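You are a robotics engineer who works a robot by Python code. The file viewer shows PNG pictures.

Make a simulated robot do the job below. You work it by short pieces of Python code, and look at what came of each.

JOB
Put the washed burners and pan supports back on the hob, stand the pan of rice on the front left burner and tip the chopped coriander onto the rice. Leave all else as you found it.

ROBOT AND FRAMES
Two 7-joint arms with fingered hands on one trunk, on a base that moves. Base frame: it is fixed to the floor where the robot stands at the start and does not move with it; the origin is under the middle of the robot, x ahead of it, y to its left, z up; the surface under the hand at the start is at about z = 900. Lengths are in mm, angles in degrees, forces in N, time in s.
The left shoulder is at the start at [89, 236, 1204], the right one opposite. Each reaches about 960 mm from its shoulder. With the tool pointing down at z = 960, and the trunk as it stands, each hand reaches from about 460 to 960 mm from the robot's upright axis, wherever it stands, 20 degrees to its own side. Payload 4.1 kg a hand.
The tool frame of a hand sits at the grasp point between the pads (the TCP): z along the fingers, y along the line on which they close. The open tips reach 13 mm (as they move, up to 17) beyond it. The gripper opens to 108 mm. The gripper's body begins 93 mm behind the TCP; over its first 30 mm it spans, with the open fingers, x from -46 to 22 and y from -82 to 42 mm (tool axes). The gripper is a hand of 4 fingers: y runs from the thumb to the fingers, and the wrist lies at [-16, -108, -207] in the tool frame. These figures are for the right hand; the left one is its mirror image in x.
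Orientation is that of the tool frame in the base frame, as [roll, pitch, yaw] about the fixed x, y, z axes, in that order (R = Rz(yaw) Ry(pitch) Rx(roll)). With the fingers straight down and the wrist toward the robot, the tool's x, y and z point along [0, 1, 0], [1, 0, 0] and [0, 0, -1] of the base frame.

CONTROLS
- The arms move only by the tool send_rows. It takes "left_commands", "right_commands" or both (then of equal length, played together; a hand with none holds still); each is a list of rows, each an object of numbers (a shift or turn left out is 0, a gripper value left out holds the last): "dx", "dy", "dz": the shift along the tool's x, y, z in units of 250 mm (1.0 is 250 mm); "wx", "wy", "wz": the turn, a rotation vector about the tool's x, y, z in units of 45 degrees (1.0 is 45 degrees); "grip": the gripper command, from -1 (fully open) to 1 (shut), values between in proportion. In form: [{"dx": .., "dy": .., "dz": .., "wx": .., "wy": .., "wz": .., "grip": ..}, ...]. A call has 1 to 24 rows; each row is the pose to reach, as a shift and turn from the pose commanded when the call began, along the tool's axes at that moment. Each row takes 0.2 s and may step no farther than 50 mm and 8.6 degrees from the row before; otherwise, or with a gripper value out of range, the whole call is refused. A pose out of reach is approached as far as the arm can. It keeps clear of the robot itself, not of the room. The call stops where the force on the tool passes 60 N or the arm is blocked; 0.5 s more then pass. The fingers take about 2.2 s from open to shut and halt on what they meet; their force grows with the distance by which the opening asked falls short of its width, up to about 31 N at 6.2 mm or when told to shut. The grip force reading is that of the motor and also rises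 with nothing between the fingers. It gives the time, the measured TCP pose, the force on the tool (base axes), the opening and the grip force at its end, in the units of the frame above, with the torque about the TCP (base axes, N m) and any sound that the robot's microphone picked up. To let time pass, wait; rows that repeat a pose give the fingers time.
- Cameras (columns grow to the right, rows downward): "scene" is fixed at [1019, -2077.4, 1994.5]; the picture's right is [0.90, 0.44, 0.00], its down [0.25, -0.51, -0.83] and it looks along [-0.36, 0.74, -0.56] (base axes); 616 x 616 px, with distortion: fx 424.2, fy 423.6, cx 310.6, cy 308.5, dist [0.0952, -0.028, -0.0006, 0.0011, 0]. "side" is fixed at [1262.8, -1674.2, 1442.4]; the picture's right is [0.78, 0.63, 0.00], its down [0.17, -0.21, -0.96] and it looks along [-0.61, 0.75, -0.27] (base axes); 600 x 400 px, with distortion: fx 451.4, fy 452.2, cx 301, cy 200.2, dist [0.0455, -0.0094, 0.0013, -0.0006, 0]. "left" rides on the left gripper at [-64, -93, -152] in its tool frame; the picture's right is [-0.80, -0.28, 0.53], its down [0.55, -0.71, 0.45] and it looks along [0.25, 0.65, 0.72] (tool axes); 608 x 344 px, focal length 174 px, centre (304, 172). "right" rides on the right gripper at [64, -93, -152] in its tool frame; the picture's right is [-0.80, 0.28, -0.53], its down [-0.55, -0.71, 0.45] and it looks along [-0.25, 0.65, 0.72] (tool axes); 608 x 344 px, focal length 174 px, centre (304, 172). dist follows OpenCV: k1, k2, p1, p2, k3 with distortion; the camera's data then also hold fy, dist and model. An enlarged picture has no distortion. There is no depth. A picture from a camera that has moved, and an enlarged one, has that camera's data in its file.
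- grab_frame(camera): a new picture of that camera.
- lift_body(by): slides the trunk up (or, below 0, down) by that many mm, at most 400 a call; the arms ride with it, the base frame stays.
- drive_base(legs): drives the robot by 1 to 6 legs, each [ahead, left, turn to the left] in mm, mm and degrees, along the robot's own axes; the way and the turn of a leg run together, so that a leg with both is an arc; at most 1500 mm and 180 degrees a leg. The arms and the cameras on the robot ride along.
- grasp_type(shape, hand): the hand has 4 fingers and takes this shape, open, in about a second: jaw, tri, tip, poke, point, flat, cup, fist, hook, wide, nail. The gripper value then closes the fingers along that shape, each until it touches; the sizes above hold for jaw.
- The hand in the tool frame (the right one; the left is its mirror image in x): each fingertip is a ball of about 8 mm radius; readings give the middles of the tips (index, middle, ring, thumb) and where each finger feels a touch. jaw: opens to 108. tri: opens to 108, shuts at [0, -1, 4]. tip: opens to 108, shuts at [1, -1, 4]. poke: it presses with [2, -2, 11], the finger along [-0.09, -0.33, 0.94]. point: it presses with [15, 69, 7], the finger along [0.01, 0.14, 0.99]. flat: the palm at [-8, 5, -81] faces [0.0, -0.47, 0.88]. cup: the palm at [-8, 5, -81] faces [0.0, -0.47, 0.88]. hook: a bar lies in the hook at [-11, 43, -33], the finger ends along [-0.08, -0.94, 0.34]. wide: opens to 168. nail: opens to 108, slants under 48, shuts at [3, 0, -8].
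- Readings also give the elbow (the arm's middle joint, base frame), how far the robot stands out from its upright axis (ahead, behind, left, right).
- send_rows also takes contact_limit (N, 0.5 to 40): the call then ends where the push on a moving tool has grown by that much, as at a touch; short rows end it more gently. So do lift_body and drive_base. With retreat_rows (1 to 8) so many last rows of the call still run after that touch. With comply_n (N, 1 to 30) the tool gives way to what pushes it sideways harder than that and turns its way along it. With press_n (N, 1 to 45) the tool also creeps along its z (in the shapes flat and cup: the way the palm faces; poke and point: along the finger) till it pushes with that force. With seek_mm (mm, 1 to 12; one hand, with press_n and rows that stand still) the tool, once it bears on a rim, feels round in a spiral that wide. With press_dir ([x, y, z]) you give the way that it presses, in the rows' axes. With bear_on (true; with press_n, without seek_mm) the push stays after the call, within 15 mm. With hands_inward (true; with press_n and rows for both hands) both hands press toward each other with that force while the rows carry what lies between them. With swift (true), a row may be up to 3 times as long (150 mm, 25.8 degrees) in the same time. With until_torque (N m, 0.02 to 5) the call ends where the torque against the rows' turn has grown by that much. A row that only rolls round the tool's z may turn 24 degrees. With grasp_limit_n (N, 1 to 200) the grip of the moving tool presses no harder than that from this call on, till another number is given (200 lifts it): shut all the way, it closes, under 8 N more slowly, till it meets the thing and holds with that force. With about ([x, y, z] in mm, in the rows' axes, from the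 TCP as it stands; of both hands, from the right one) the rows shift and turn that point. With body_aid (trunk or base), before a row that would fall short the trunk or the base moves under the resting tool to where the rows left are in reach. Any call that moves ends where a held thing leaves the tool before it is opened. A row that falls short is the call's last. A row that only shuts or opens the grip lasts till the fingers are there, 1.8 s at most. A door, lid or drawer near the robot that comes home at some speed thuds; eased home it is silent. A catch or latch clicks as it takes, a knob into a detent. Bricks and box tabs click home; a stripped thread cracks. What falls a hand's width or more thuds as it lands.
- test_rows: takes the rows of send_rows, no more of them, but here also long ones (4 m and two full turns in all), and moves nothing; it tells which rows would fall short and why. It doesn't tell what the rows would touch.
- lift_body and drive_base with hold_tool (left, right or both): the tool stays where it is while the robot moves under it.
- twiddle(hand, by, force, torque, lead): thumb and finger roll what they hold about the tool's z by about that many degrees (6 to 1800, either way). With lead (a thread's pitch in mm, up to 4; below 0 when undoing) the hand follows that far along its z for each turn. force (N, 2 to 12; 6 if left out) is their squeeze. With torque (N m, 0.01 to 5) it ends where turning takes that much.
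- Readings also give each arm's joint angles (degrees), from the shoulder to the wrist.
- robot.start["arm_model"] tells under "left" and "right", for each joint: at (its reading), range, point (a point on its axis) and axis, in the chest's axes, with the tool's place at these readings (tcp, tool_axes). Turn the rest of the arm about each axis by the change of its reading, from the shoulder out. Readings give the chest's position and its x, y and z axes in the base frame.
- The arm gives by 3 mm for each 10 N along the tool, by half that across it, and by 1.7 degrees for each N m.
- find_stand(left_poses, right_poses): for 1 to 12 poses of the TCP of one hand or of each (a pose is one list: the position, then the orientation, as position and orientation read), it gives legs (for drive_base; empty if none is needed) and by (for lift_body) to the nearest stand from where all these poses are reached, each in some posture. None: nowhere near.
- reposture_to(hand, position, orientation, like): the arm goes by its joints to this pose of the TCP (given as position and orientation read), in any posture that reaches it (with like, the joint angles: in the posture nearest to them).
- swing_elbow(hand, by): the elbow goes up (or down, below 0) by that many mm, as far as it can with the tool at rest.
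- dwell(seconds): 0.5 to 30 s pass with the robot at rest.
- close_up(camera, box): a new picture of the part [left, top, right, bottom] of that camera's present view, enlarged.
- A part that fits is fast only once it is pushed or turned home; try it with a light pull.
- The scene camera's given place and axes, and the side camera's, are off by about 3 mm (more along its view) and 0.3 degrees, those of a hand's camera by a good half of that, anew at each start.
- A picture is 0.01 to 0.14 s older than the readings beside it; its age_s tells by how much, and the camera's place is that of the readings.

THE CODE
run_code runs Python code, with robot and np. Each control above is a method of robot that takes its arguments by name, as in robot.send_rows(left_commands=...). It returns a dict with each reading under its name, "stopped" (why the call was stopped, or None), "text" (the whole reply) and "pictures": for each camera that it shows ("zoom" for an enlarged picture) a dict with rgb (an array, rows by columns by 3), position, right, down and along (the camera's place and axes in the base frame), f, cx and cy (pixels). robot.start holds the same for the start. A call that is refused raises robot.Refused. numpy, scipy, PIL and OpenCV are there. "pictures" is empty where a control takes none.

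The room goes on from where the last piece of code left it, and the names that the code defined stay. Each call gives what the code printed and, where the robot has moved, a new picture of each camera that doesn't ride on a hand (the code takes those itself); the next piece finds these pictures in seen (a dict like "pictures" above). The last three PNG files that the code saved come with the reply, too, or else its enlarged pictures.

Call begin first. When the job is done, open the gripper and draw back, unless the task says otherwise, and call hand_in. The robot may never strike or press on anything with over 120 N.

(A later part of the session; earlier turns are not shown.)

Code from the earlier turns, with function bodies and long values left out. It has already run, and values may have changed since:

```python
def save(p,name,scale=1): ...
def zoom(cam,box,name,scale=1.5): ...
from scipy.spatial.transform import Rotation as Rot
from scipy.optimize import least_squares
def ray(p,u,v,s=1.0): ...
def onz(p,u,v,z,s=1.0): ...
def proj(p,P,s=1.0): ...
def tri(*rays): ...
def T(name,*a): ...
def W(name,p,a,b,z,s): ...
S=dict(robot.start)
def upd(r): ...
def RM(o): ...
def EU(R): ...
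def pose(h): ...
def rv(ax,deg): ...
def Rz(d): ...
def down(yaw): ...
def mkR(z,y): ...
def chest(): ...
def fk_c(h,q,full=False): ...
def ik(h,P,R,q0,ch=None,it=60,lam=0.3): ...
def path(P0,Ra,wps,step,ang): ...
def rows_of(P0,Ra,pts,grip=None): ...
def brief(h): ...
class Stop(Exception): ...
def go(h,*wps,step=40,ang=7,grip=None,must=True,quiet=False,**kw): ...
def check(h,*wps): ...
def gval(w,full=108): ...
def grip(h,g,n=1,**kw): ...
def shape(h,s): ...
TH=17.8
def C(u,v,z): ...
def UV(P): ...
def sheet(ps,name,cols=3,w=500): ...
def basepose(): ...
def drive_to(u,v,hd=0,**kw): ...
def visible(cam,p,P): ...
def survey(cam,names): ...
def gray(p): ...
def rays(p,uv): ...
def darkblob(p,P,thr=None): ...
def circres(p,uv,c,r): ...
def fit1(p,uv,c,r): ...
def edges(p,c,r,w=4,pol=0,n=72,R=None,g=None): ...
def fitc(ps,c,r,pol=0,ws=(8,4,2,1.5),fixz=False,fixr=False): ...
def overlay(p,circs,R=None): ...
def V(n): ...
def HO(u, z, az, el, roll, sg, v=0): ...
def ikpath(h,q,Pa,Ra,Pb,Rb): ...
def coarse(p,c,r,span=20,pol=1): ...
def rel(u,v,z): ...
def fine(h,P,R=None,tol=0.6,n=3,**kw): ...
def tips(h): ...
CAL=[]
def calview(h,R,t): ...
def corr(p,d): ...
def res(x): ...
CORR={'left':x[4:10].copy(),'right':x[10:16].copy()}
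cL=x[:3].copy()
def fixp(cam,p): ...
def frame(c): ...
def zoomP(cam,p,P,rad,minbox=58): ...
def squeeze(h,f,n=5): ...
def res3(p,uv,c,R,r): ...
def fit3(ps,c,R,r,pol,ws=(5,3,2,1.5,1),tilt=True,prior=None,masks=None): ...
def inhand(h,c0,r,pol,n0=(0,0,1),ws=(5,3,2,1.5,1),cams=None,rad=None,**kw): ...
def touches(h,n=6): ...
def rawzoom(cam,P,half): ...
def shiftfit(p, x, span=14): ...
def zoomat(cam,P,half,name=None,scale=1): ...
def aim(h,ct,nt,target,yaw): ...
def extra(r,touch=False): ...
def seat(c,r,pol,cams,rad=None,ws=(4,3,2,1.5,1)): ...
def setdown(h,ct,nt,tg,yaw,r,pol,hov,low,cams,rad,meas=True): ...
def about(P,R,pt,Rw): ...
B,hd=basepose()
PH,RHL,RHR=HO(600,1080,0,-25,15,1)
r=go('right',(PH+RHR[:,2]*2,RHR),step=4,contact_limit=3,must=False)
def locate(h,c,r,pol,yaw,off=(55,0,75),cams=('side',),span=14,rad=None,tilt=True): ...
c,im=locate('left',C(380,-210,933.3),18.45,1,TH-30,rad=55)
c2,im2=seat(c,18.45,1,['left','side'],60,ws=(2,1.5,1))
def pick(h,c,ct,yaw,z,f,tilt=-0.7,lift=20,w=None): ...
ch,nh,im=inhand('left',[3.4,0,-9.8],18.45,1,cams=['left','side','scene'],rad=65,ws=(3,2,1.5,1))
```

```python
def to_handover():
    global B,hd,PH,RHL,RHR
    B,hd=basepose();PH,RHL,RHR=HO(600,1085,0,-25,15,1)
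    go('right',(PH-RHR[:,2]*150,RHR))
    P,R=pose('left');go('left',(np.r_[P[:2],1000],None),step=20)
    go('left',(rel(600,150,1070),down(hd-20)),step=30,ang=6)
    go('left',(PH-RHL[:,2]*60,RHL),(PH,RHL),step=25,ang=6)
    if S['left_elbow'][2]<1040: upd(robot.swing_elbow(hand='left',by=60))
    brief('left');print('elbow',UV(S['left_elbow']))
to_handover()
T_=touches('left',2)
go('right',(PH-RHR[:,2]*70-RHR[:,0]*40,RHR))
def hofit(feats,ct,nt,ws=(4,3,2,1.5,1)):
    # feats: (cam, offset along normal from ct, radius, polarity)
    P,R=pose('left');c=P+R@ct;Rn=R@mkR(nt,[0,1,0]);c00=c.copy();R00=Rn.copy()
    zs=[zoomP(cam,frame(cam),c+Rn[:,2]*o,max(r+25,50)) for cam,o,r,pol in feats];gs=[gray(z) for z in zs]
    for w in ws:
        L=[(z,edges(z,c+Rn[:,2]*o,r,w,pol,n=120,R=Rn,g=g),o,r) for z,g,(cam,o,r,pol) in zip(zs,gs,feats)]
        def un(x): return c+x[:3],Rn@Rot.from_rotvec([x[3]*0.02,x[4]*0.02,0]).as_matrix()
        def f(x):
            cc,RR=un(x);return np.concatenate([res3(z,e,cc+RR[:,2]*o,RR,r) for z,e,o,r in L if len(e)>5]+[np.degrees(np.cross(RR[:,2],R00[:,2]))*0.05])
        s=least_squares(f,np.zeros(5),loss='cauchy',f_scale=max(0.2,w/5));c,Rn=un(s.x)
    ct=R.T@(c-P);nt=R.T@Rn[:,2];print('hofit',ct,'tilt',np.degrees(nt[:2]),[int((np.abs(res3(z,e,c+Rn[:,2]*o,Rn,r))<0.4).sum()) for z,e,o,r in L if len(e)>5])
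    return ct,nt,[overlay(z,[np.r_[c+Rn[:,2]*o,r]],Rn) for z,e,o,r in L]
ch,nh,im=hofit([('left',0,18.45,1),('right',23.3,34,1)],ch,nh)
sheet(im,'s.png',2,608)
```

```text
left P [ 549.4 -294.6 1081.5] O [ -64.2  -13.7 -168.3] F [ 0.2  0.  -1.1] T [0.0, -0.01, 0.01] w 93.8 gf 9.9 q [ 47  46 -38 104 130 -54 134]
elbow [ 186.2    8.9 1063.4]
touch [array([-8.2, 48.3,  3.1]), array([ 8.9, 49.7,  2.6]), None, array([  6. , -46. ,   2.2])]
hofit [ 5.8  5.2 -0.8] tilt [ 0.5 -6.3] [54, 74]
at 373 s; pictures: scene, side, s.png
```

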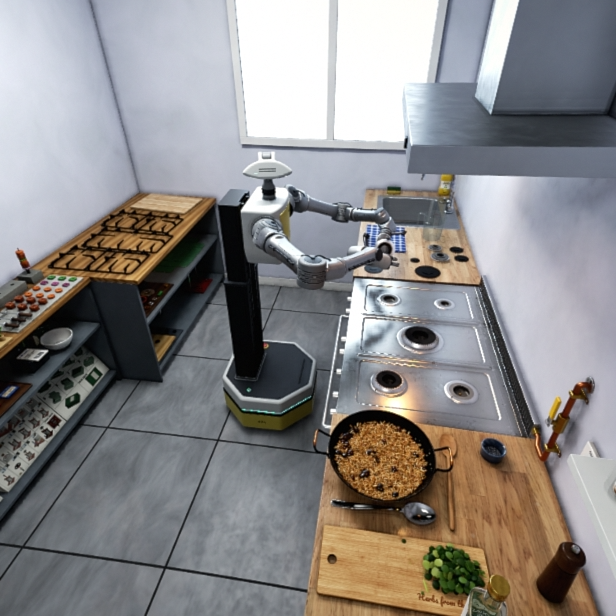

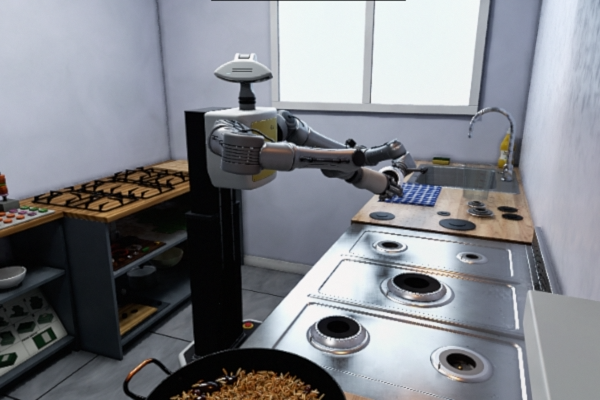

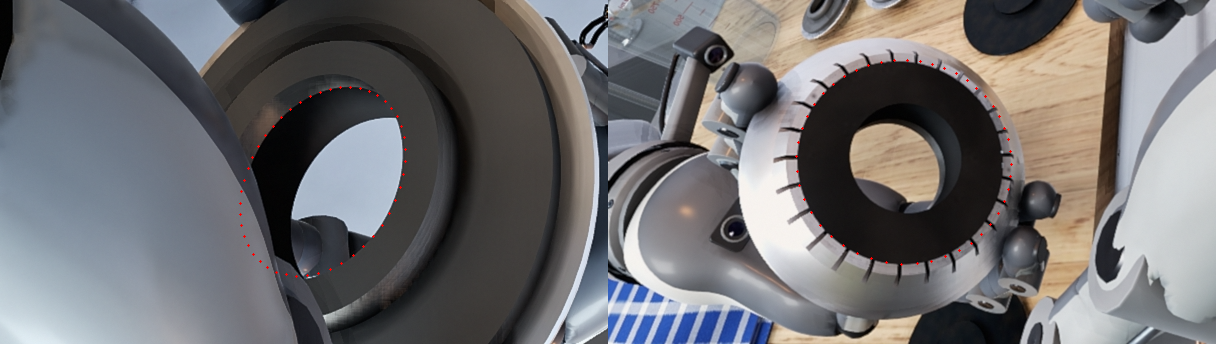

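```python
def planefit(cam,h,ct,nt,r,pol,ws=(4,3,2,1.5,1),fixr=False,rad=None):
    P,R=pose(h);c=P+R@np.array(ct,float);Rn=R@mkR(nt,[0,1,0]);z=zoomP(cam,frame(cam),c,rad or max(r+25,50));g=gray(z);r0=r
    for w in ws:
        e=edges(z,c,r,w,pol,n=120,R=Rn,g=g)
        s=least_squares(lambda x:np.r_[res3(z,e,c+Rn[:,:2]@x[:2],Rn,r+x[2]),(r+x[2]-r0)*(0.05 if not fixr else 50)],np.zeros(3),loss='cauchy',f_scale=max(0.2,w/5))
        c=c+Rn[:,:2]@s.x[:2];r+=s.x[2]
    ct=R.T@(c-P);print('planefit',cam,ct,'d',round(2*r,1),'inl',(np.abs(s.fun)<0.4).sum());return ct,overlay(z,[np.r_[c,r]],Rn)
nh=np.array([0,-0.01,1.]);ct,im=planefit('right','left',[3.3,1.1,15.2],nh,34,1)
ct2,nt2,im2=inhand('left',ct,34,1,n0=nh,cams=['right'],ws=(2,1.5,1),prior=30)
sheet([im]+im2,'s.png',2,608)
```

```text
planefit right [ 3.9  2.9 15.2] d 68.6 inl 118
inhand left [ 4.1  2.9 15.2] tilt [ 1.8 -0.6] inl 115
at 373 s; pictures: s.png
```

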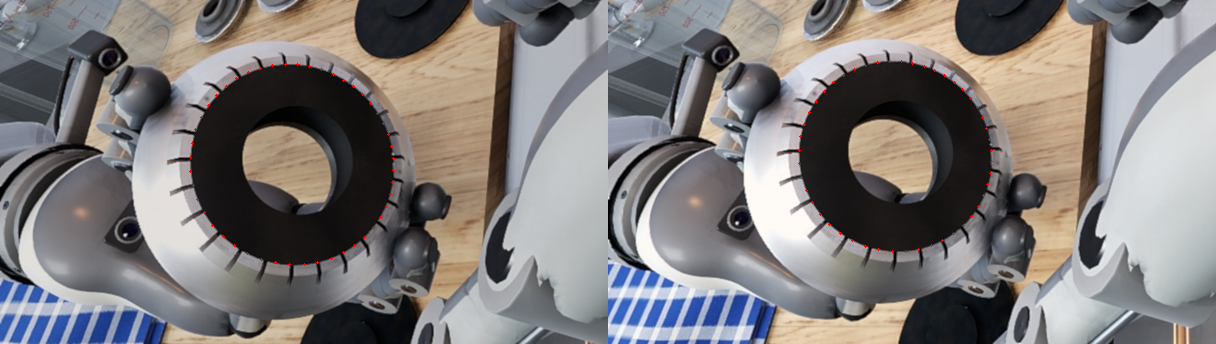

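```python
def receive(cl,nl,cr,f,tilt=-0.7,w=None):
    P,R=pose('left');c=P+R@np.array(cl,float);n=R@np.array(nl,float)
    Rr=mkR(-n,RHR[:,1])@rv([1,0,0],tilt);Pr=c-Rr@np.array(cr,float)
    if w is not None: grip('right',w)
    go('right',(Pr-Rr[:,2]*45,Rr),step=20);go('right',(Pr-Rr[:,2]*22,Rr),step=10)
    P,R=pose('left');c=P+R@np.array(cl,float);Pr=c-Rr@np.array(cr,float)
    fine('right',Pr-Rr[:,2]*22,Rr)
    r=go('right',(Pr,Rr),step=3,contact_limit=2,must=False)
    if r['stopped']: extra(r,1);brief('right');raise Stop('touch on approach')
    P,R=pose('left');c=P+R@np.array(cl,float);Pr=c-Rr@np.array(cr,float);fine('right',Pr,Rr,tol=0.7,n=2)
    P,R=pose('left');c=P+R@np.array(cl,float);Q,Rq=pose('right');print('disc in right',Rq.T@(c-Q),'tips',S['right_fingertips'])
    squeeze('right',f);print('left F',S['left_contact_force'],S['left_grip_force'])
    return touches('right',2)
T_=receive([3.8,2.4,2.4],[0.012,-0.01,1],[-3.4,0,0.5],10)
sheet([zoomP('right',frame('right'),PH,80),zoomP('left',frame('left'),PH,80)],'s.png',2,608)
```

```text
disc in right [-3.9  0.9  0.2] tips [[7.9, 57.3, 5.5], [-9.5, 62.4, 4.7], [-26.9, -7.8, -59.2], [-8.5, -61.9, 2.2]]
squeeze 1 w 79.5 gf 10.2 F [0.5, -0.8, -0.3] tips [[8.4, 51.3, 7.1], [-9.6, 37.4, 2.9], [-27.2, -7.9, -62.2], [-3.8, -38.5, 3.7]] touch ['right_touch: [[6.8, 36.3, -20.9], -, -, -]']
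left F [-1.1, 0.1, -0.6] 9.9
touch [None, array([-8.8, 23.8,  3.6]), None, array([ -1.6, -25.5,   8.8])]
at 384 s; pictures: scene, side, s.png
```

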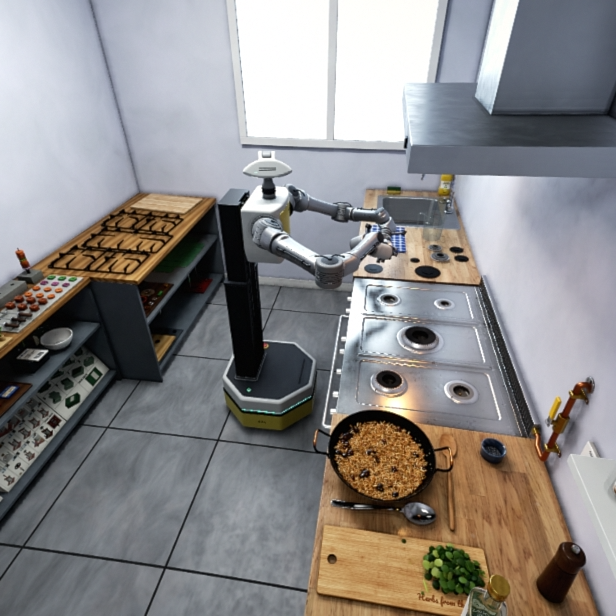

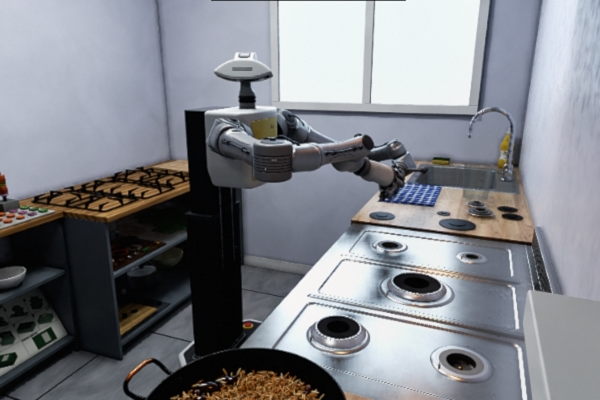

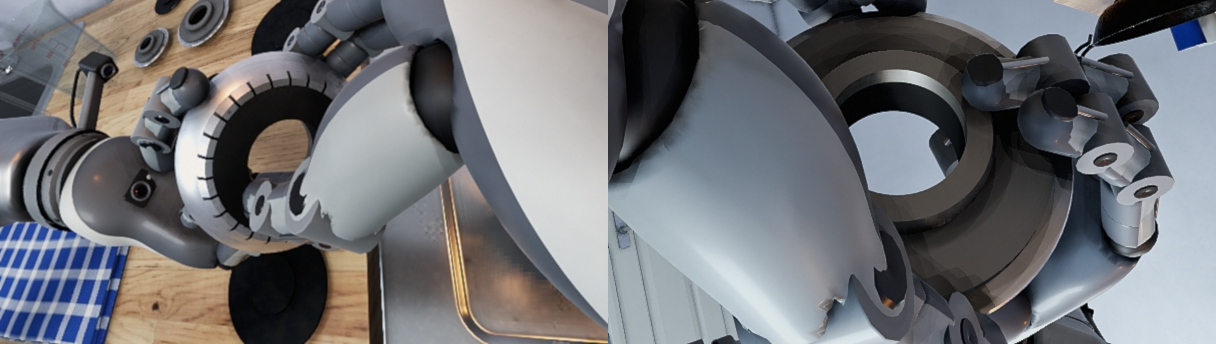

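```python
T_=touches('left',2);brief('left')
for w in (70,85,100): grip('right',gval(w))
grip('right',-1)
T_=touches('left',2);brief('left');print(S['right_fingertips'])
Q,Rq=pose('right')
r=go('right',(Q-Rq[:,2]*25,None),step=3,contact_limit=1.5,must=False)
if not r['stopped']: go('right',(PH-RHR[:,2]*70-RHR[:,0]*40,RHR),step=20)
sheet([zoomP('right',frame('right'),PH,80),zoomP('left',frame('left'),PH,80)],'s.png',2,608)
```

```text
touch [array([-7.9, 48.6,  2.9]), array([ 7. , 46.8, -1.8]), array([ 34. ,  18.6, -32.5]), array([  5.3, -44.5,  -1.1])]
left P [ 548.3 -293.4 1078.8] O [ -64.1  -13.5 -168.8] F [-4.9  3.8 -1.1] T [-0.04, -0.08, -0.17] w 86.5 gf 10.0 q [ 46  46 -38 103 130 -55 133]
touch [array([-7.5, 49.5,  3.6]), array([ 5.2, 47.8, -1.6]), array([ 33.8,  19.3, -31.9]), array([  5.1, -43.8,  -1. ])]
left P [ 548.7 -293.6 1081.3] O [ -64.2  -13.6 -168.5] F [ 0.5  0.3 -0.6] T [0.0, -0.01, -0.03] w 85.2 gf 9.8 q [ 46  46 -38 103 130 -54 134]
[[8.6, 60.9, 3.6], [-8.5, 60.2, 3.0], [-26.4, -8.0, -60.4], [-7.0, -62.0, 1.7]]
at 395 s; pictures: scene, side, s.png
```

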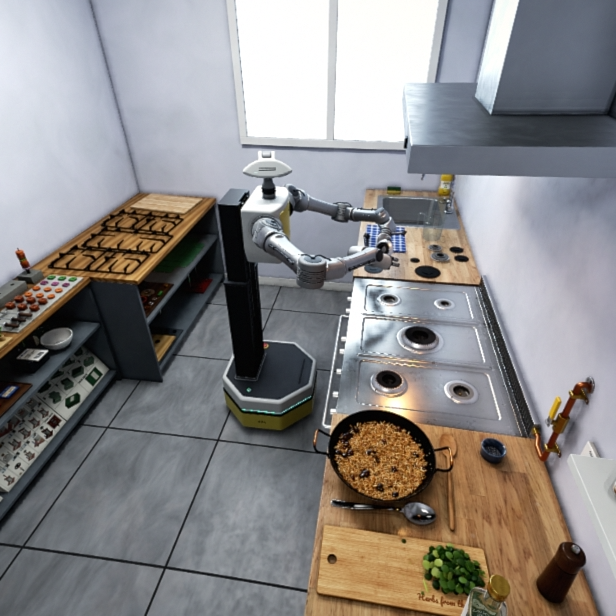

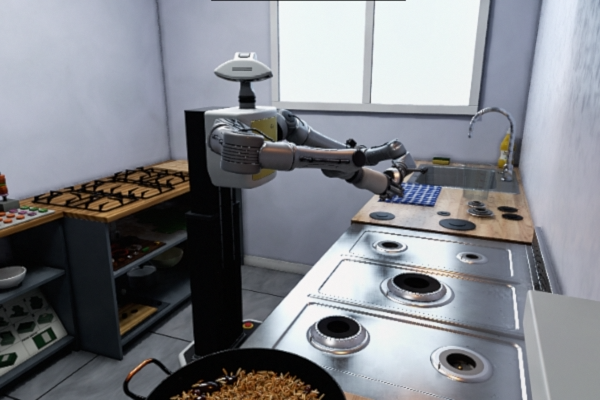

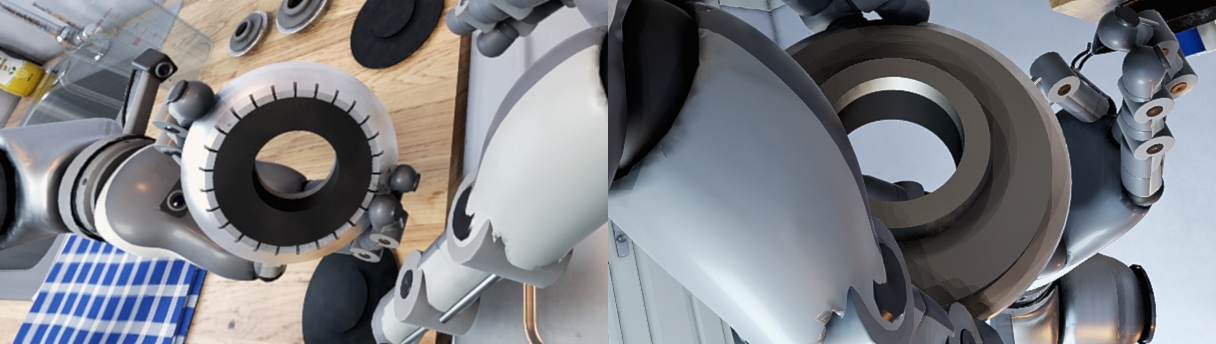

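```python
def blobfit(cam,h,c0,n0,r,thr=70,rad=None,prior=0.0):
    P,R=pose(h);c=P+R@np.array(c0,float);Rn=R@mkR(n0,[0,1,0]);z=zoomP(cam,frame(cam),c,rad or r+35)
    return z,c,Rn
n0=np.array([np.sin(np.radians(40)),0,np.cos(np.radians(40))])
z,c,Rn=blobfit('right','left',np.array([3,2,0.5])+13*n0,n0,34)
uv=darkblob(z,c+Rn[:,0]*26,thr=60)
un=lambda x:(c+x[:3],Rn@Rot.from_rotvec([x[3]*0.02,x[4]*0.02,0]).as_matrix())
s=least_squares(lambda x:np.r_[res3(z,uv,*un(x),34.2),x*0.05],np.zeros(5),loss='cauchy',f_scale=1);c,Rn=un(s.x)
c,Rn,k=fit3([z],c,Rn,34.2,1,ws=(2,1.5,1));P,R=pose('left');ct=R.T@(c-P);nt=R.T@Rn[:,2];print(ct,nt*100,k,'rim centre',ct-12.8*nt)
sheet([overlay(z,[np.r_[c,34.2]],Rn)],'s.png',1,608)
```

```text
[13.   4.4  5.3] [57.7  5.3 81.5] 122 rim centre [ 5.6  3.7 -5.1]
at 395 s; pictures: s.png
```

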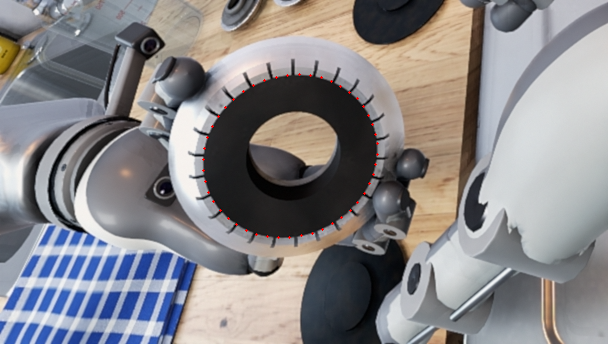

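```python
go('right',(PH-RHR[:,2]*170,RHR))
P,R=aim('left',ct,nt,C(490,-260,1050),TH-30)
go('left',(PH-RHL[:,2]*50,RHL),(P,R),step=25,ang=5);brief('left');print(UV(S['left_elbow']))
P,R=aim('left',ct,nt,C(490,-260,935),TH-30);go('left',(P,R),step=15);print(UV(S['left_elbow']))
P,R=aim('left',ct,nt,C(490,-260,906),TH-30);r=go('left',(P,R),step=2,contact_limit=2,must=False);extra(r,1)
print((pose('left')[0]+pose('left')[1]@ct)[2])
a=zoomat('side',C(490,-260,930),80)
grip('left',-1,2)
P,R=pose('left');go('left',(P-R[:,2]*40+[0,0,10],None),step=6)
c,im=locate('left',C(490,-260,933.3),18.45,1,TH-30,rad=55)
sheet([a]+im,'s.png',2,600)
```

```text
left P [ 539.3 -104.9 1062.9] O [-176.3   35.4   78.8] F [ 0.8 -0.4 -1.5] T [0.0, 0.0, 0.0] w 84.9 gf 9.9 q [ 49  54 -26 102  95 -73  27]
[ 172.3   49.9 1115. ]
[ 152.5   40.7 1058.3]
  > stopped in row 11 (left hand): the force on the tool changed by as much as was asked; the commanded pose now lies on the row's line, as far along as the tool got
  > left_touch: [[-8.1, 47.3, 3.3], [6.7, 48.5, 2.1], [34.1, 19.5, -31.0], [4.9, -45.3, -1.9]]
  > stopped in row 11 (left hand): the force on the tool changed by as much as was asked; the commanded pose now lies on the row's line, as far along as the tool got
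918.2518377793248
one view [ 486.  -257.6  933.3] 37.2 0.05
at 415 s; pictures: scene, side, s.png
```

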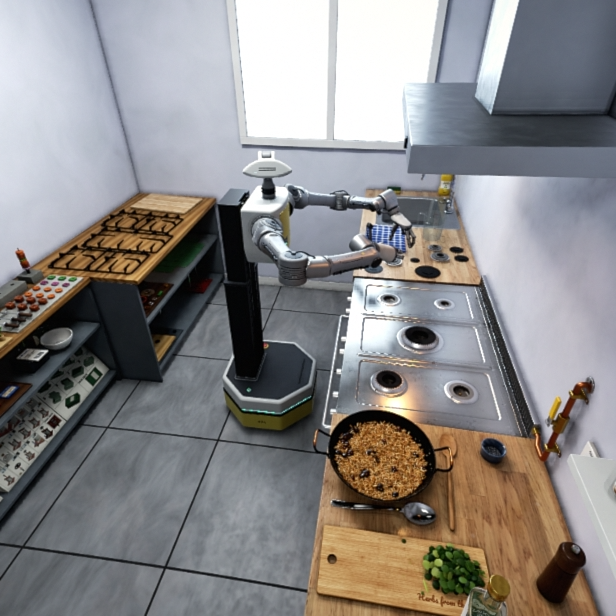

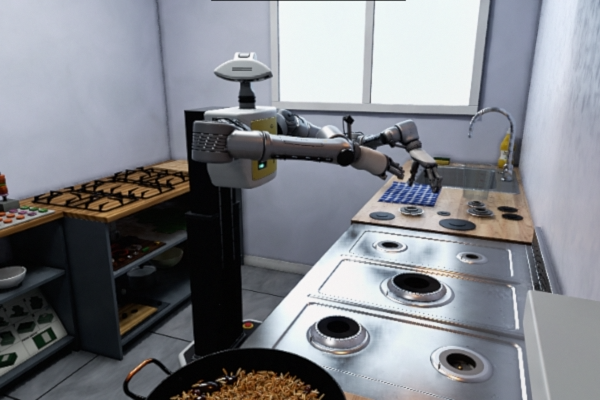

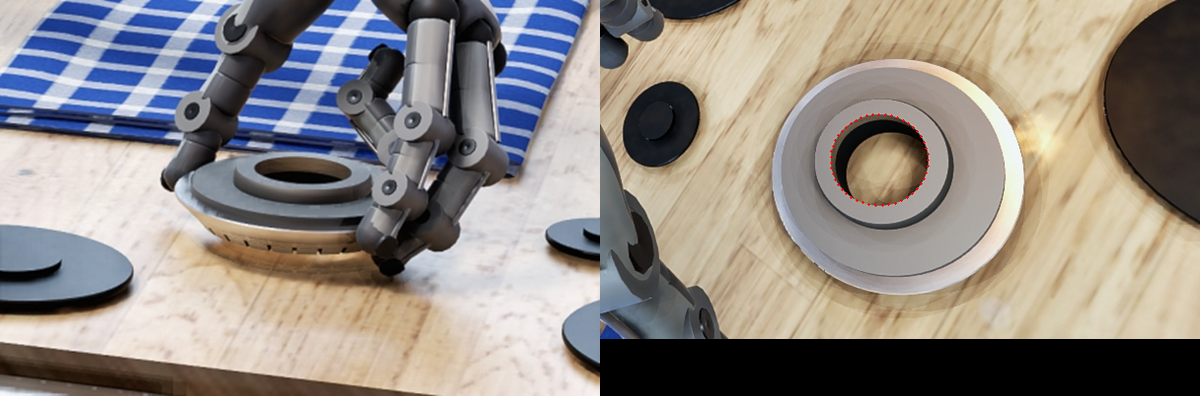

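```python
def pick(h,c,ct,yaw,z,f,tilt=-0.7,ty=0,lift=20,w=None,lim=3):
    R0_=down(yaw);R=R0_@rv([1,0,0],tilt)@rv([0,1,0],ty);P=np.r_[c[:2],0]-R0_@np.array([ct[0],ct[1],0.])
    go(h,(P+[0,0,z+45],R),step=25)
    if w is not None: grip(h,w)
    go(h,(P+[0,0,z+22],R),step=12);fine(h,P+[0,0,z+22],R)
    r=go(h,(P+[0,0,z],R),step=3,contact_limit=lim,must=False)
    if pose(h)[0][2]>z+4: extra(r,1);brief(h);raise Stop('early touch')
    if not r['stopped']: fine(h,P+[0,0,z],R,tol=0.8,n=1)
    brief(h);print('ball z',tips(h)[:,2])
    squeeze(h,f);print('ball z',tips(h)[:,2])
    r=go(h,(pose(h)[0]+[0,0,lift],None),step=3,must=False);brief(h)
    return touches(h,2)
x,e=fitc([zoomP('left',frame('left'),c,70)],c+[0,0,-10.5],49,0,ws=(2,1.5,1),fixz=True);print('rim',UV(x[:3]),2*x[3],e)
shape('left','jaw')
T_=pick('left',c,(8.3,0),TH-20,924,15,ty=-3.5)
ch,nh,im=inhand('left',[8.3,0,-9],18.45,1,n0=(0.06,0,1),cams=['left','side'],rad=65,ws=(3,2,1.5,1))
sheet(im,'s.png',2,600)
```

```text
rim [ 486.2 -257.6  922.8] 97.77055391033666 0.061036974585121584
left P [ 539.9 -106.1  924. ] O [179.3   3.7  87.9] F [-0.1 -0.3 -0.2] T [-0.02, -0.04, 0.0] w 105.0 gf 0.1 q [ 40  49 -42 116  42 -72  43]
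ball z [921.6 919.6 923.2 921.3]
squeeze 1 w 91.3 gf 15.1 F [-0.4, -0.4, -0.6] tips [[-7.8, 52.3, 4.6], [9.8, 55.3, 4.4], [28.6, 51.8, 0.2], [6.1, -52.3, 2.9]] touch ['left_touch: [[-7.9, 47.5, 1.9], [9.7, 50.1, 0.9], [26.8, 47.0, -0.4], [7.3, -46.8, -1.2]]']
ball z [920.9 920.  922.9 920.4]
left P [ 541.7 -105.8  943.8] O [179.3   3.7  87.9] F [ 0.4  0.4 -0.9] T [0.01, 0.0, -0.01] w 92.4 gf 15.1 q [ 41  50 -42 117  44 -74  43]
touch [array([-7.8, 46.6,  1.7]), array([ 9.8, 50.3,  1.2]), array([25.9, 46.8,  0.2]), array([  7.4, -47.2,   0.4])]
inhand left [  8.1   0.4 -10.9] tilt [ 2. -0.] inl 128
at 426 s; pictures: scene, side, s.png
```

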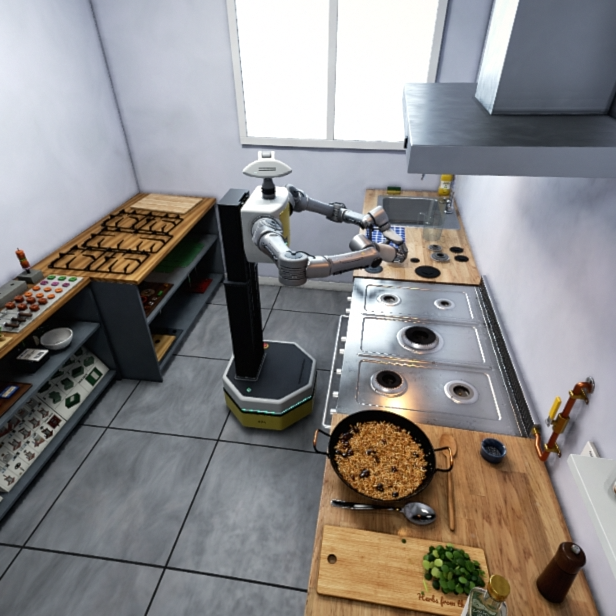

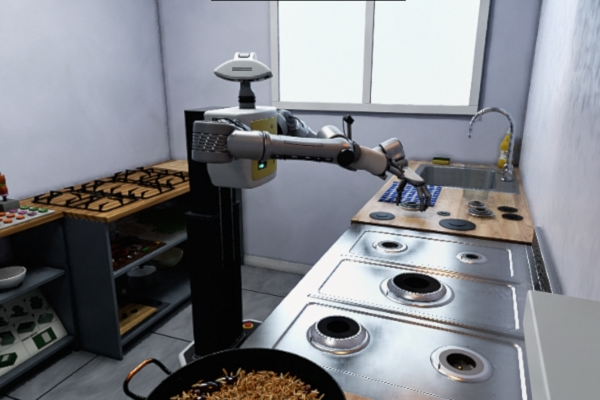

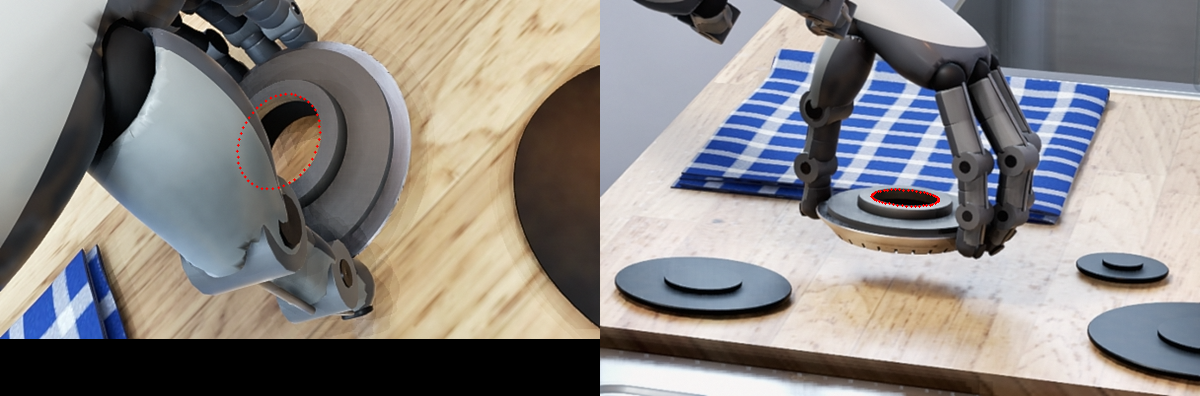

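```python
to_handover()
T_=touches('left',3)
go('right',(PH-RHR[:,2]*70-RHR[:,0]*40,RHR))
nh=np.array([0.04,-0.005,1.]);zr=np.mean([t[2] for t in T_])
ct,im=planefit('right','left',[8.8,1,zr+12.8],nh,34.3,1)
ct2,nt2,im2=inhand('left',ct,34.3,1,n0=nh,cams=['right'],ws=(2,1.5,1))
def receive(cl,nl,cr,f,tilt=-0.7,w=None,ty=0):
    P,R=pose('left');nl=np.array(nl,float);nl/=np.linalg.norm(nl);c=P+R@np.array(cl,float);n=R@nl
    Rr=mkR(-n,RHR[:,1])@rv([1,0,0],tilt)@rv([0,1,0],ty);Pr=c-Rr@np.array(cr,float)
    if w is not None: grip('right',w)
    go('right',(Pr-Rr[:,2]*45,Rr),step=20);go('right',(Pr-Rr[:,2]*24,Rr),step=10)
    P,R=pose('left');c=P+R@np.array(cl,float);Pr=c-Rr@np.array(cr,float)
    fine('right',Pr-Rr[:,2]*24,Rr)
    r=go('right',(Pr,Rr),step=3,contact_limit=2,must=False)
    if r['stopped']: extra(r,1);brief('right');raise Stop('touch on approach')
    P,R=pose('left');c=P+R@np.array(cl,float);Pr=c-Rr@np.array(cr,float);fine('right',Pr,Rr,tol=0.9,n=1)
    P,R=pose('left');c=P+R@np.array(cl,float);Q,Rq=pose('right');print('disc in right',Rq.T@(c-Q),'tips',S['right_fingertips'])
    if f:
        squeeze('right',f);print('left F',S['left_contact_force'],S['left_grip_force'])
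        return touches('right',2)
cl=ct-12.8*nh
receive(cl,nh,[-3.4,0,-2],0,tilt=-1.5)
ct3,nt3,im3=inhand('right',[-3.4,0,-14.8],34.3,1,cams=['right'],ws=(3,2,1.5,1))
squeeze('right',3);T_=touches('right',2);T_=touches('left',2)
sheet([im]+im3+[zoomP('right',frame('right'),PH,80),zoomP('left',frame('left'),PH,80)],'s.png',2,608)
```

```text
left P [ 549.4 -298.3 1084.2] O [ -64.1  -13.6 -168.5] F [-0.4 -0.4 -1.6] T [-0.01, -0.03, 0.0] w 91.4 gf 14.9 q [ 43  43 -32 104 124 -58 138]
elbow [ 180.3    0.9 1042.9]
touch [array([-8.3, 47.3,  1.2]), array([ 9.4, 51.2, -3.6]), array([25.8, 47.6, -7.1]), array([  6.6, -45.7,  -0.1])]
planefit right [11.2  2.4 10.3] d 70.1 inl 62
inhand left [11.7  2.9  8.4] tilt [14.3  2.1] inl 123
disc in right [-4.8  0.1 -1.1] tips [[8.6, 60.9, 3.6], [-8.5, 60.2, 3.0], [-26.4, -8.0, -60.4], [-7.0, -62.0, 1.7]]
inhand right [ -4.2  -2.8 -11.8] tilt [-8.6 11.4] inl 48
squeeze 1 w 71.8 gf 2.8 F [-0.7, -0.4, 0.0] tips [[8.0, 47.2, 3.8], [-8.5, 37.9, 4.4], [-27.4, -6.9, -63.2], [-4.5, -44.9, 3.5]] touch ['right_touch: [-, [-8.5, 45.0, -18.4], -, [-5.1, -37.9, 5.2]]']
touch [None, None, None, None]
touch [array([-9.3, 47. ,  0.3]), array([  6.8,  52.2, -15.4]), None, array([  4.7, -42.5,  -0.1])]
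at 451 s; pictures: scene, side, s.png
```

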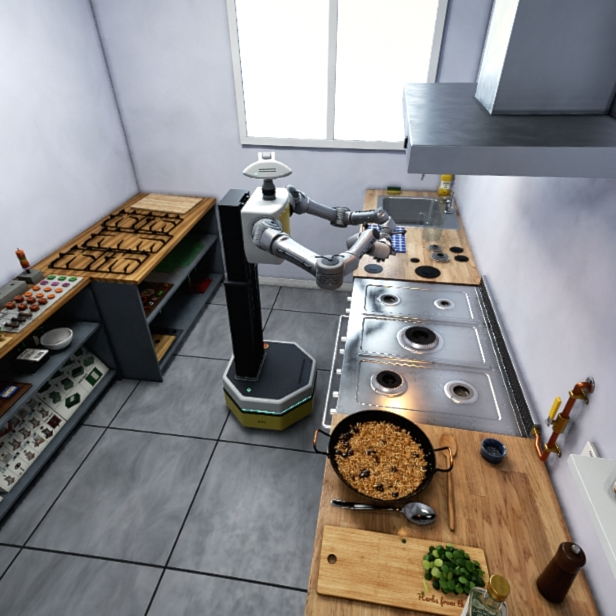

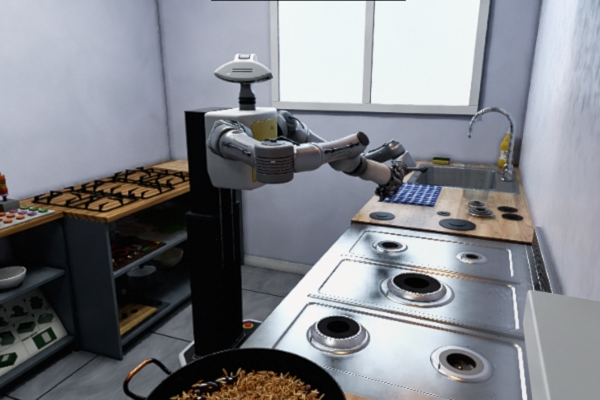

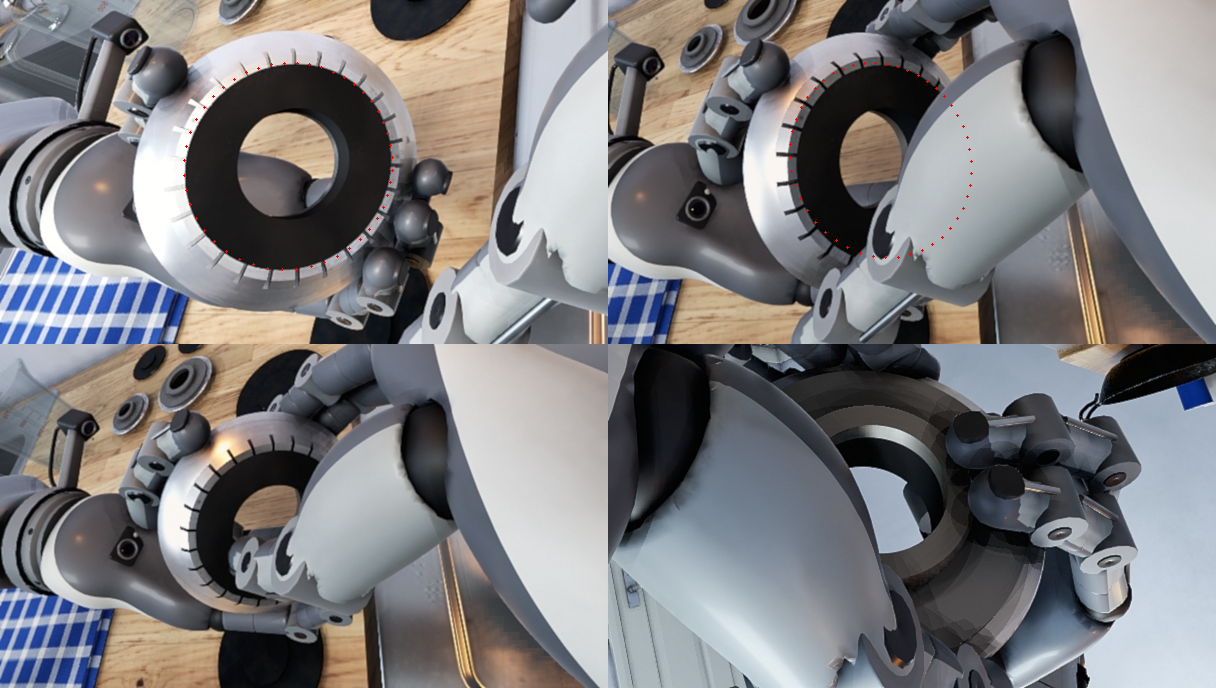

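```python
print(S['right_fingertips'])
for w in (70,85,100): grip('right',gval(w))
grip('right',-1)
T_=touches('left',2);brief('left');print(S['left_fingertips'])
Q,Rq=pose('right')
r=go('right',(Q-Rq[:,2]*25,None),step=3,contact_limit=1.5,must=False)
if not r['stopped']: go('right',(PH-RHR[:,2]*70-RHR[:,0]*40,RHR),step=20)
T_=touches('left',2)
CALc=[corr(z,CORR[z['cam']]) for z in CAL]
x,e=fitc(CALc[:10],np.r_[cL[:2],920],61,0,ws=(2,1.5,1));print('rim L',x[2],x[3],e)
sheet([zoomP('right',frame('right'),PH,80),zoomP('left',frame('left'),PH,80)],'s.png',2,608)
```

```text
[[8.8, 31.9, 4.1], [-9.0, 30.6, 4.0], [-27.1, -7.7, -60.5], [-0.8, -23.8, 3.2]]
touch [array([-8.6, 47. , -0.9]), array([  6.1,  52.2, -15. ]), None, array([  5. , -42.8,  -0.2])]
left P [ 549.1 -296.4 1084.7] O [ -64.3  -13.5 -168.4] F [-0.5  0.9 -0.6] T [0.02, 0.01, 0.05] w 79.3 gf 15.0 q [ 44  43 -32 104 124 -58 138]
[[-10.4, 50.2, 4.3], [7.4, 47.0, 4.2], [27.3, 45.1, -0.9], [5.5, -47.7, 2.0]]
touch [array([-9.3, 47. , -1.1]), array([  5.9,  52. , -14.8]), None, array([  5.1, -43.2,   0.2])]
rim L 920.3275955469513 60.39011699940769 0.3467923731906808
at 466 s; pictures: scene, side, s.png
```

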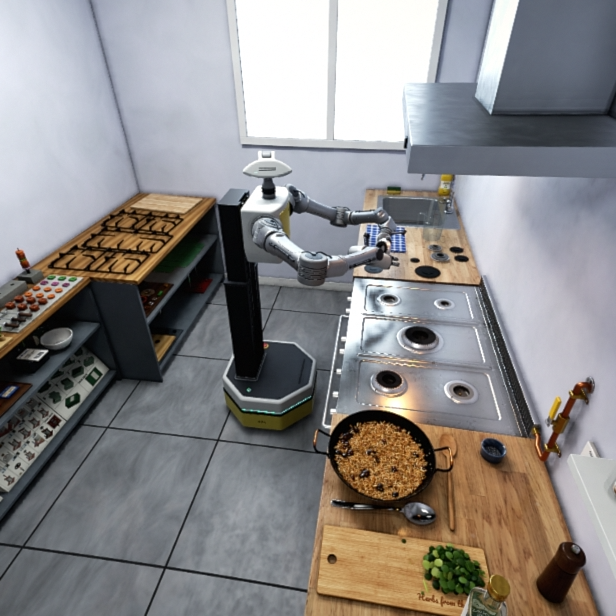

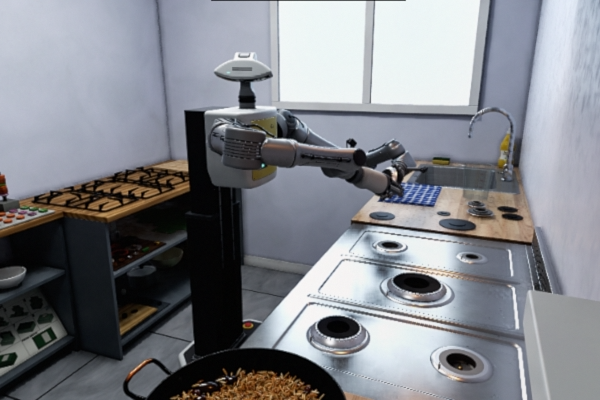

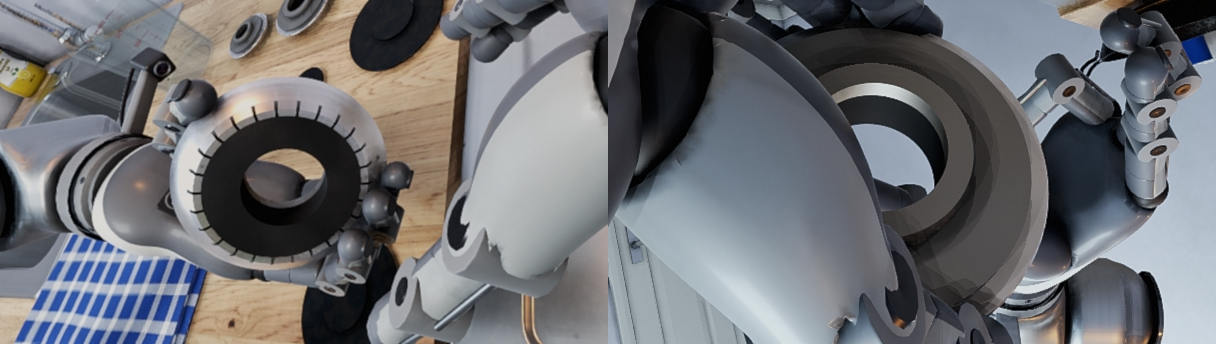

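```python
def facefit(cam,h,c0,n0,r,thr=60,rad=None,probe=0.77):
    P,R=pose(h);c=P+R@np.array(c0,float);Rn=R@mkR(n0,[0,1,0]);z=zoomP(cam,frame(cam),c,rad or r+35)
    uv=darkblob(z,c+Rn[:,0]*r*probe,thr=thr)
    un=lambda x:(c+x[:3],Rn@Rot.from_rotvec([x[3]*0.02,x[4]*0.02,0]).as_matrix())
    s=least_squares(lambda x:np.r_[res3(z,uv,*un(x),r),x*0.05],np.zeros(5),loss='cauchy',f_scale=1);c,Rn=un(s.x)
    c,Rn,k=fit3([z],c,Rn,r,1,ws=(2,1.5,1));ct=R.T@(c-P);nt=R.T@Rn[:,2];print('face',ct,nt*100,'inl',k)
    return ct,nt,overlay(z,[np.r_[c,r]],Rn)
n0=np.array([0.68,0,0.73])
ct,nt,im0=facefit('right','left',np.array([3,2,-5])+13*n0,n0,34.2)
go('right',(PH-RHR[:,2]*100-RHR[:,0]*40,RHR))
RL2=RHL@Rot.align_vectors([[0,0,1]],[nt])[0].as_matrix()
go('left',(PH-RL2@ct,RL2),step=10,ang=4);brief('left');print(UV(S['left_elbow']))
go('right',(PH-RHR[:,2]*60-RHR[:,0]*40+RHR[:,1]*10,RHR))
ct,nt,im=facefit('right','left',ct,nt,34.2);T_=touches('left',2)
print([ (t-ct)@nt for t in T_ if t is not None],[np.linalg.norm(np.cross(t-ct,nt)) for t in T_ if t is not None])
sheet([im0,im],'s.png',2,608)
```

```text
face [18.3  5.9 -4.8] [65.8 11.  74.5] inl 119
left P [ 562.8 -282.6 1084.1] O [ -73.2  -29.3 -127.3] F [-0.2  0.5 -0.7] T [0.0, -0.01, 0.01] w 79.2 gf 15.2 q [  99   60 -109  128  144   22  164]
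[ 223.5   -3.9 1348. ]
face [18.9  4.7 -2.6] [69.3 10.3 71.4] inl 118
touch [None, array([  7.2,  38. , -13.3]), None, array([ 7.1, -7.9,  1.3])]
[np.float64(-12.329193897319756), np.float64(-6.7124124223749115)] [np.float64(34.7404887925775), np.float64(16.396878624455088)]
at 472 s; pictures: scene, side, s.png
```

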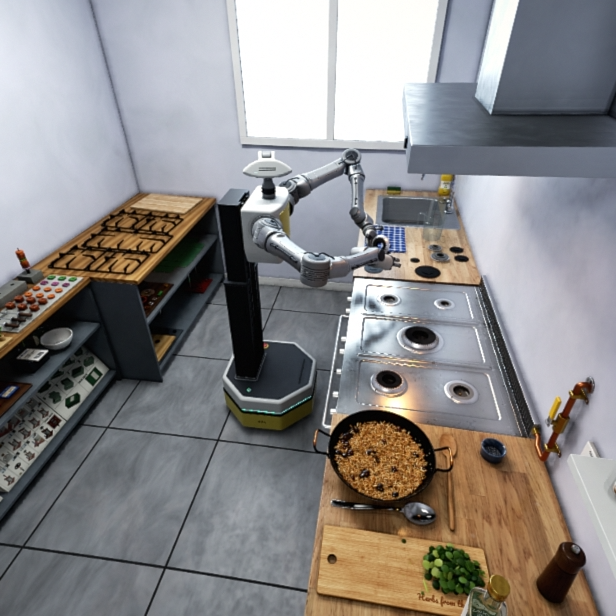

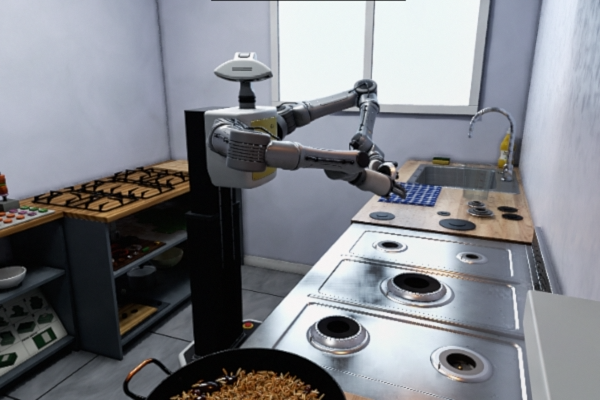

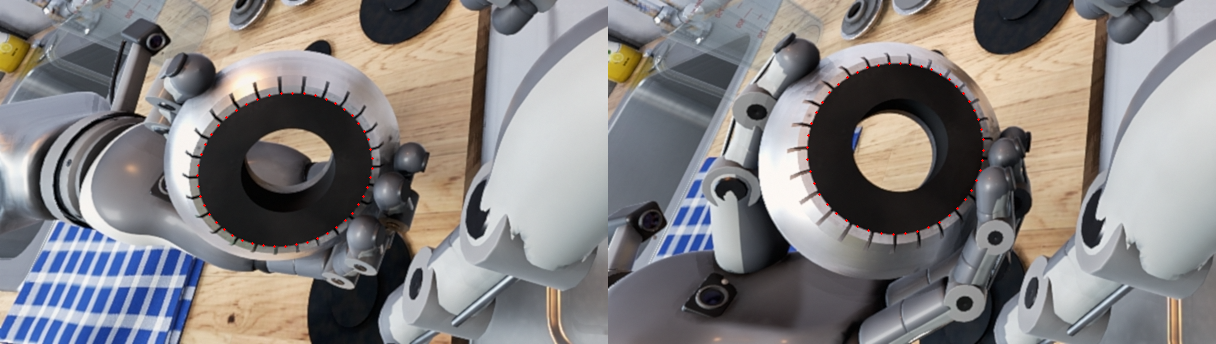

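```python
r=upd(robot.dwell(seconds=0.5));extra(r,1);brief('left');print(S['left_fingertips'])
sheet([zoomP('right',frame('right'),PH,90),zoomP('left',frame('left'),PH,90),zoomat('side',PH,130),frame('right')],'s.png',2,608)
```

```text
> left_touch: [-, [8.5, 18.6, -3.8], -, [1.5, 0.9, -0.8]]
left P [ 560.8 -282.8 1083.3] O [ -73.2  -29.3 -127.4] F [ 0.6  1.3 -0.6] T [-0.01, -0.04, -0.01] w 23.9 gf 14.6 q [  99   60 -109  128  144   22  164]
[[-8.6, 9.3, 1.6], [10.0, 18.8, 3.2], [27.4, 34.5, 1.1], [-2.4, -3.1, -2.6]]
at 473 s; pictures: scene, side, s.png
```

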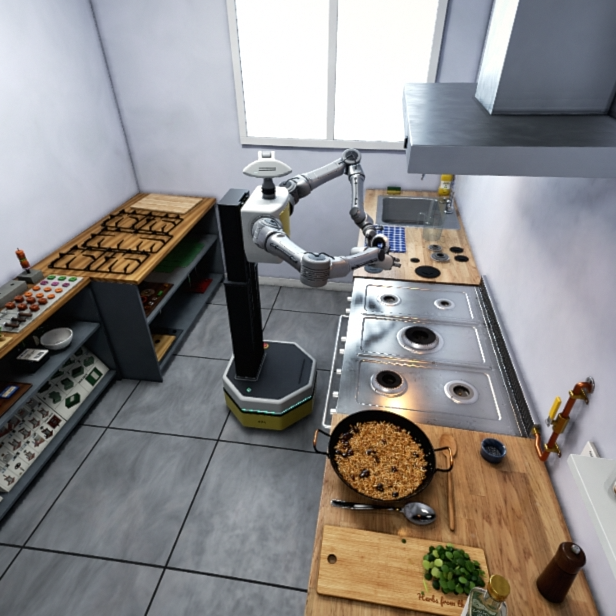

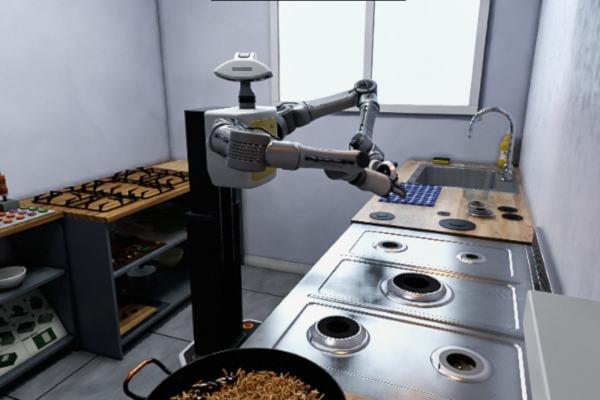

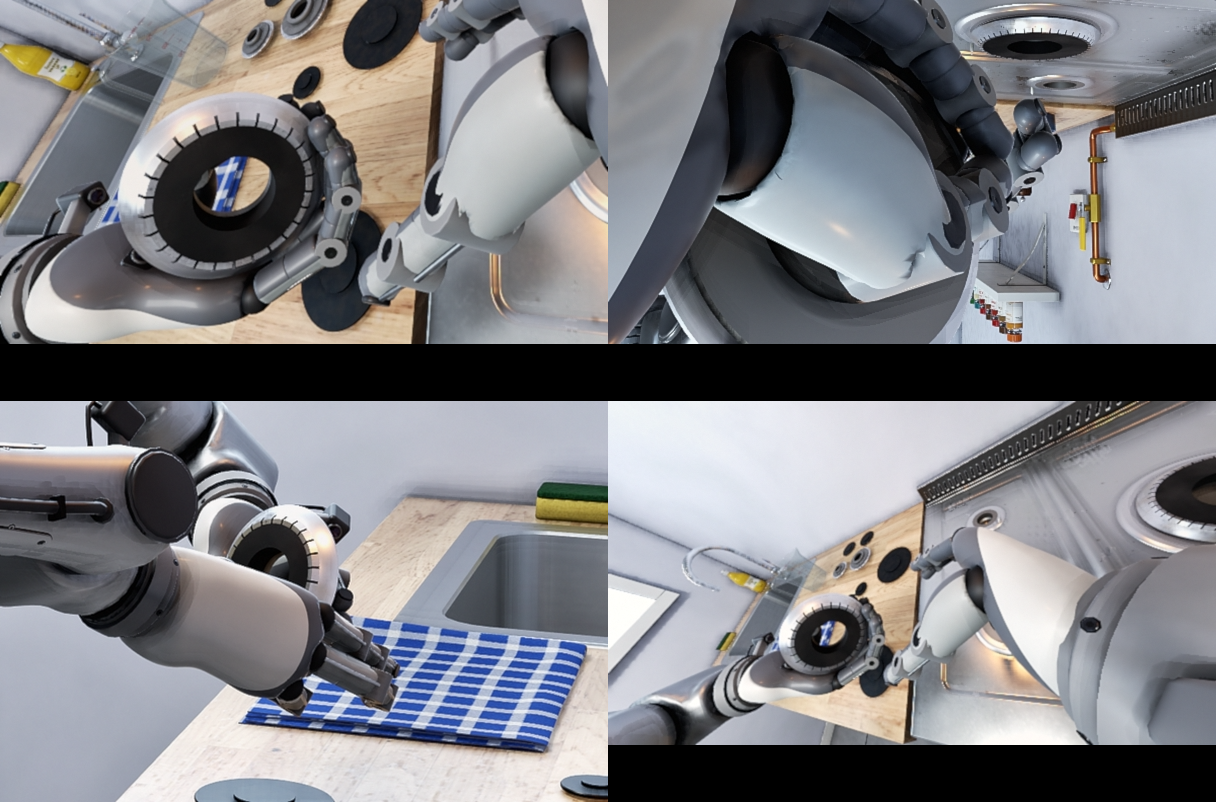

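```python
def facefit_px(cam,h,r,uvfrac,P0,rad=90,thr=60,dist=250):
    z=zoomP(cam,frame(cam),P0,rad);H,Wd=z['rgb'].shape[:2];o,d=ray(z,uvfrac[0]*Wd,uvfrac[1]*H)
    uv=darkblob(z,o+d*dist,thr=thr);o,d=ray(z,*uv.mean(0));c=o+d*dist;out=[]
    for a in [(30,0),(-30,0),(0,30),(0,-30)]:
        Rn=mkR(-d,z['right'])@rv([1,0,0],a[0])@rv([0,1,0],a[1])
        un=lambda x:(c+x[:3],Rn@Rot.from_rotvec([x[3]*0.02,x[4]*0.02,0]).as_matrix())
        s=least_squares(lambda x:res3(z,uv,*un(x),r),np.zeros(5),loss='cauchy',f_scale=1);cc,RR=un(s.x)
        cc,RR,k=fit3([z],cc,RR,r,1,ws=(2,1.5,1));out.append((cc,RR,k))
        P,R=pose(h);print(R.T@(cc-P),R.T@RR[:,2]*100,'world n',UV(RR[:,2])*100,k)
    return z,out
z,out=facefit_px('right','left',34.2,(180/608,195/344),PH)
ims=[overlay(z,[np.r_[c,34.2],np.r_[c-13*R[:,2],48.9]],R) for c,R,k in out]
sheet(ims,'s.png',2,608)
```

```text
[ 32.6  -7.1 -31.3] [ 58.5 -21.5  78.2] world n [ 14.6 -73.4  66.3] 119
[ 34.3  -4.8 -33.4] [91.  27.7 30.7] world n [-50.9 -81.   29.1] 118
[ 34.2  -4.8 -33.5] [91.  27.6 30.8] world n [-50.8 -81.   29.3] 116
[ 32.7  -7.1 -31.2] [ 58.4 -21.6  78.3] world n [ 14.8 -73.4  66.3] 116
at 473 s; pictures: s.png
```

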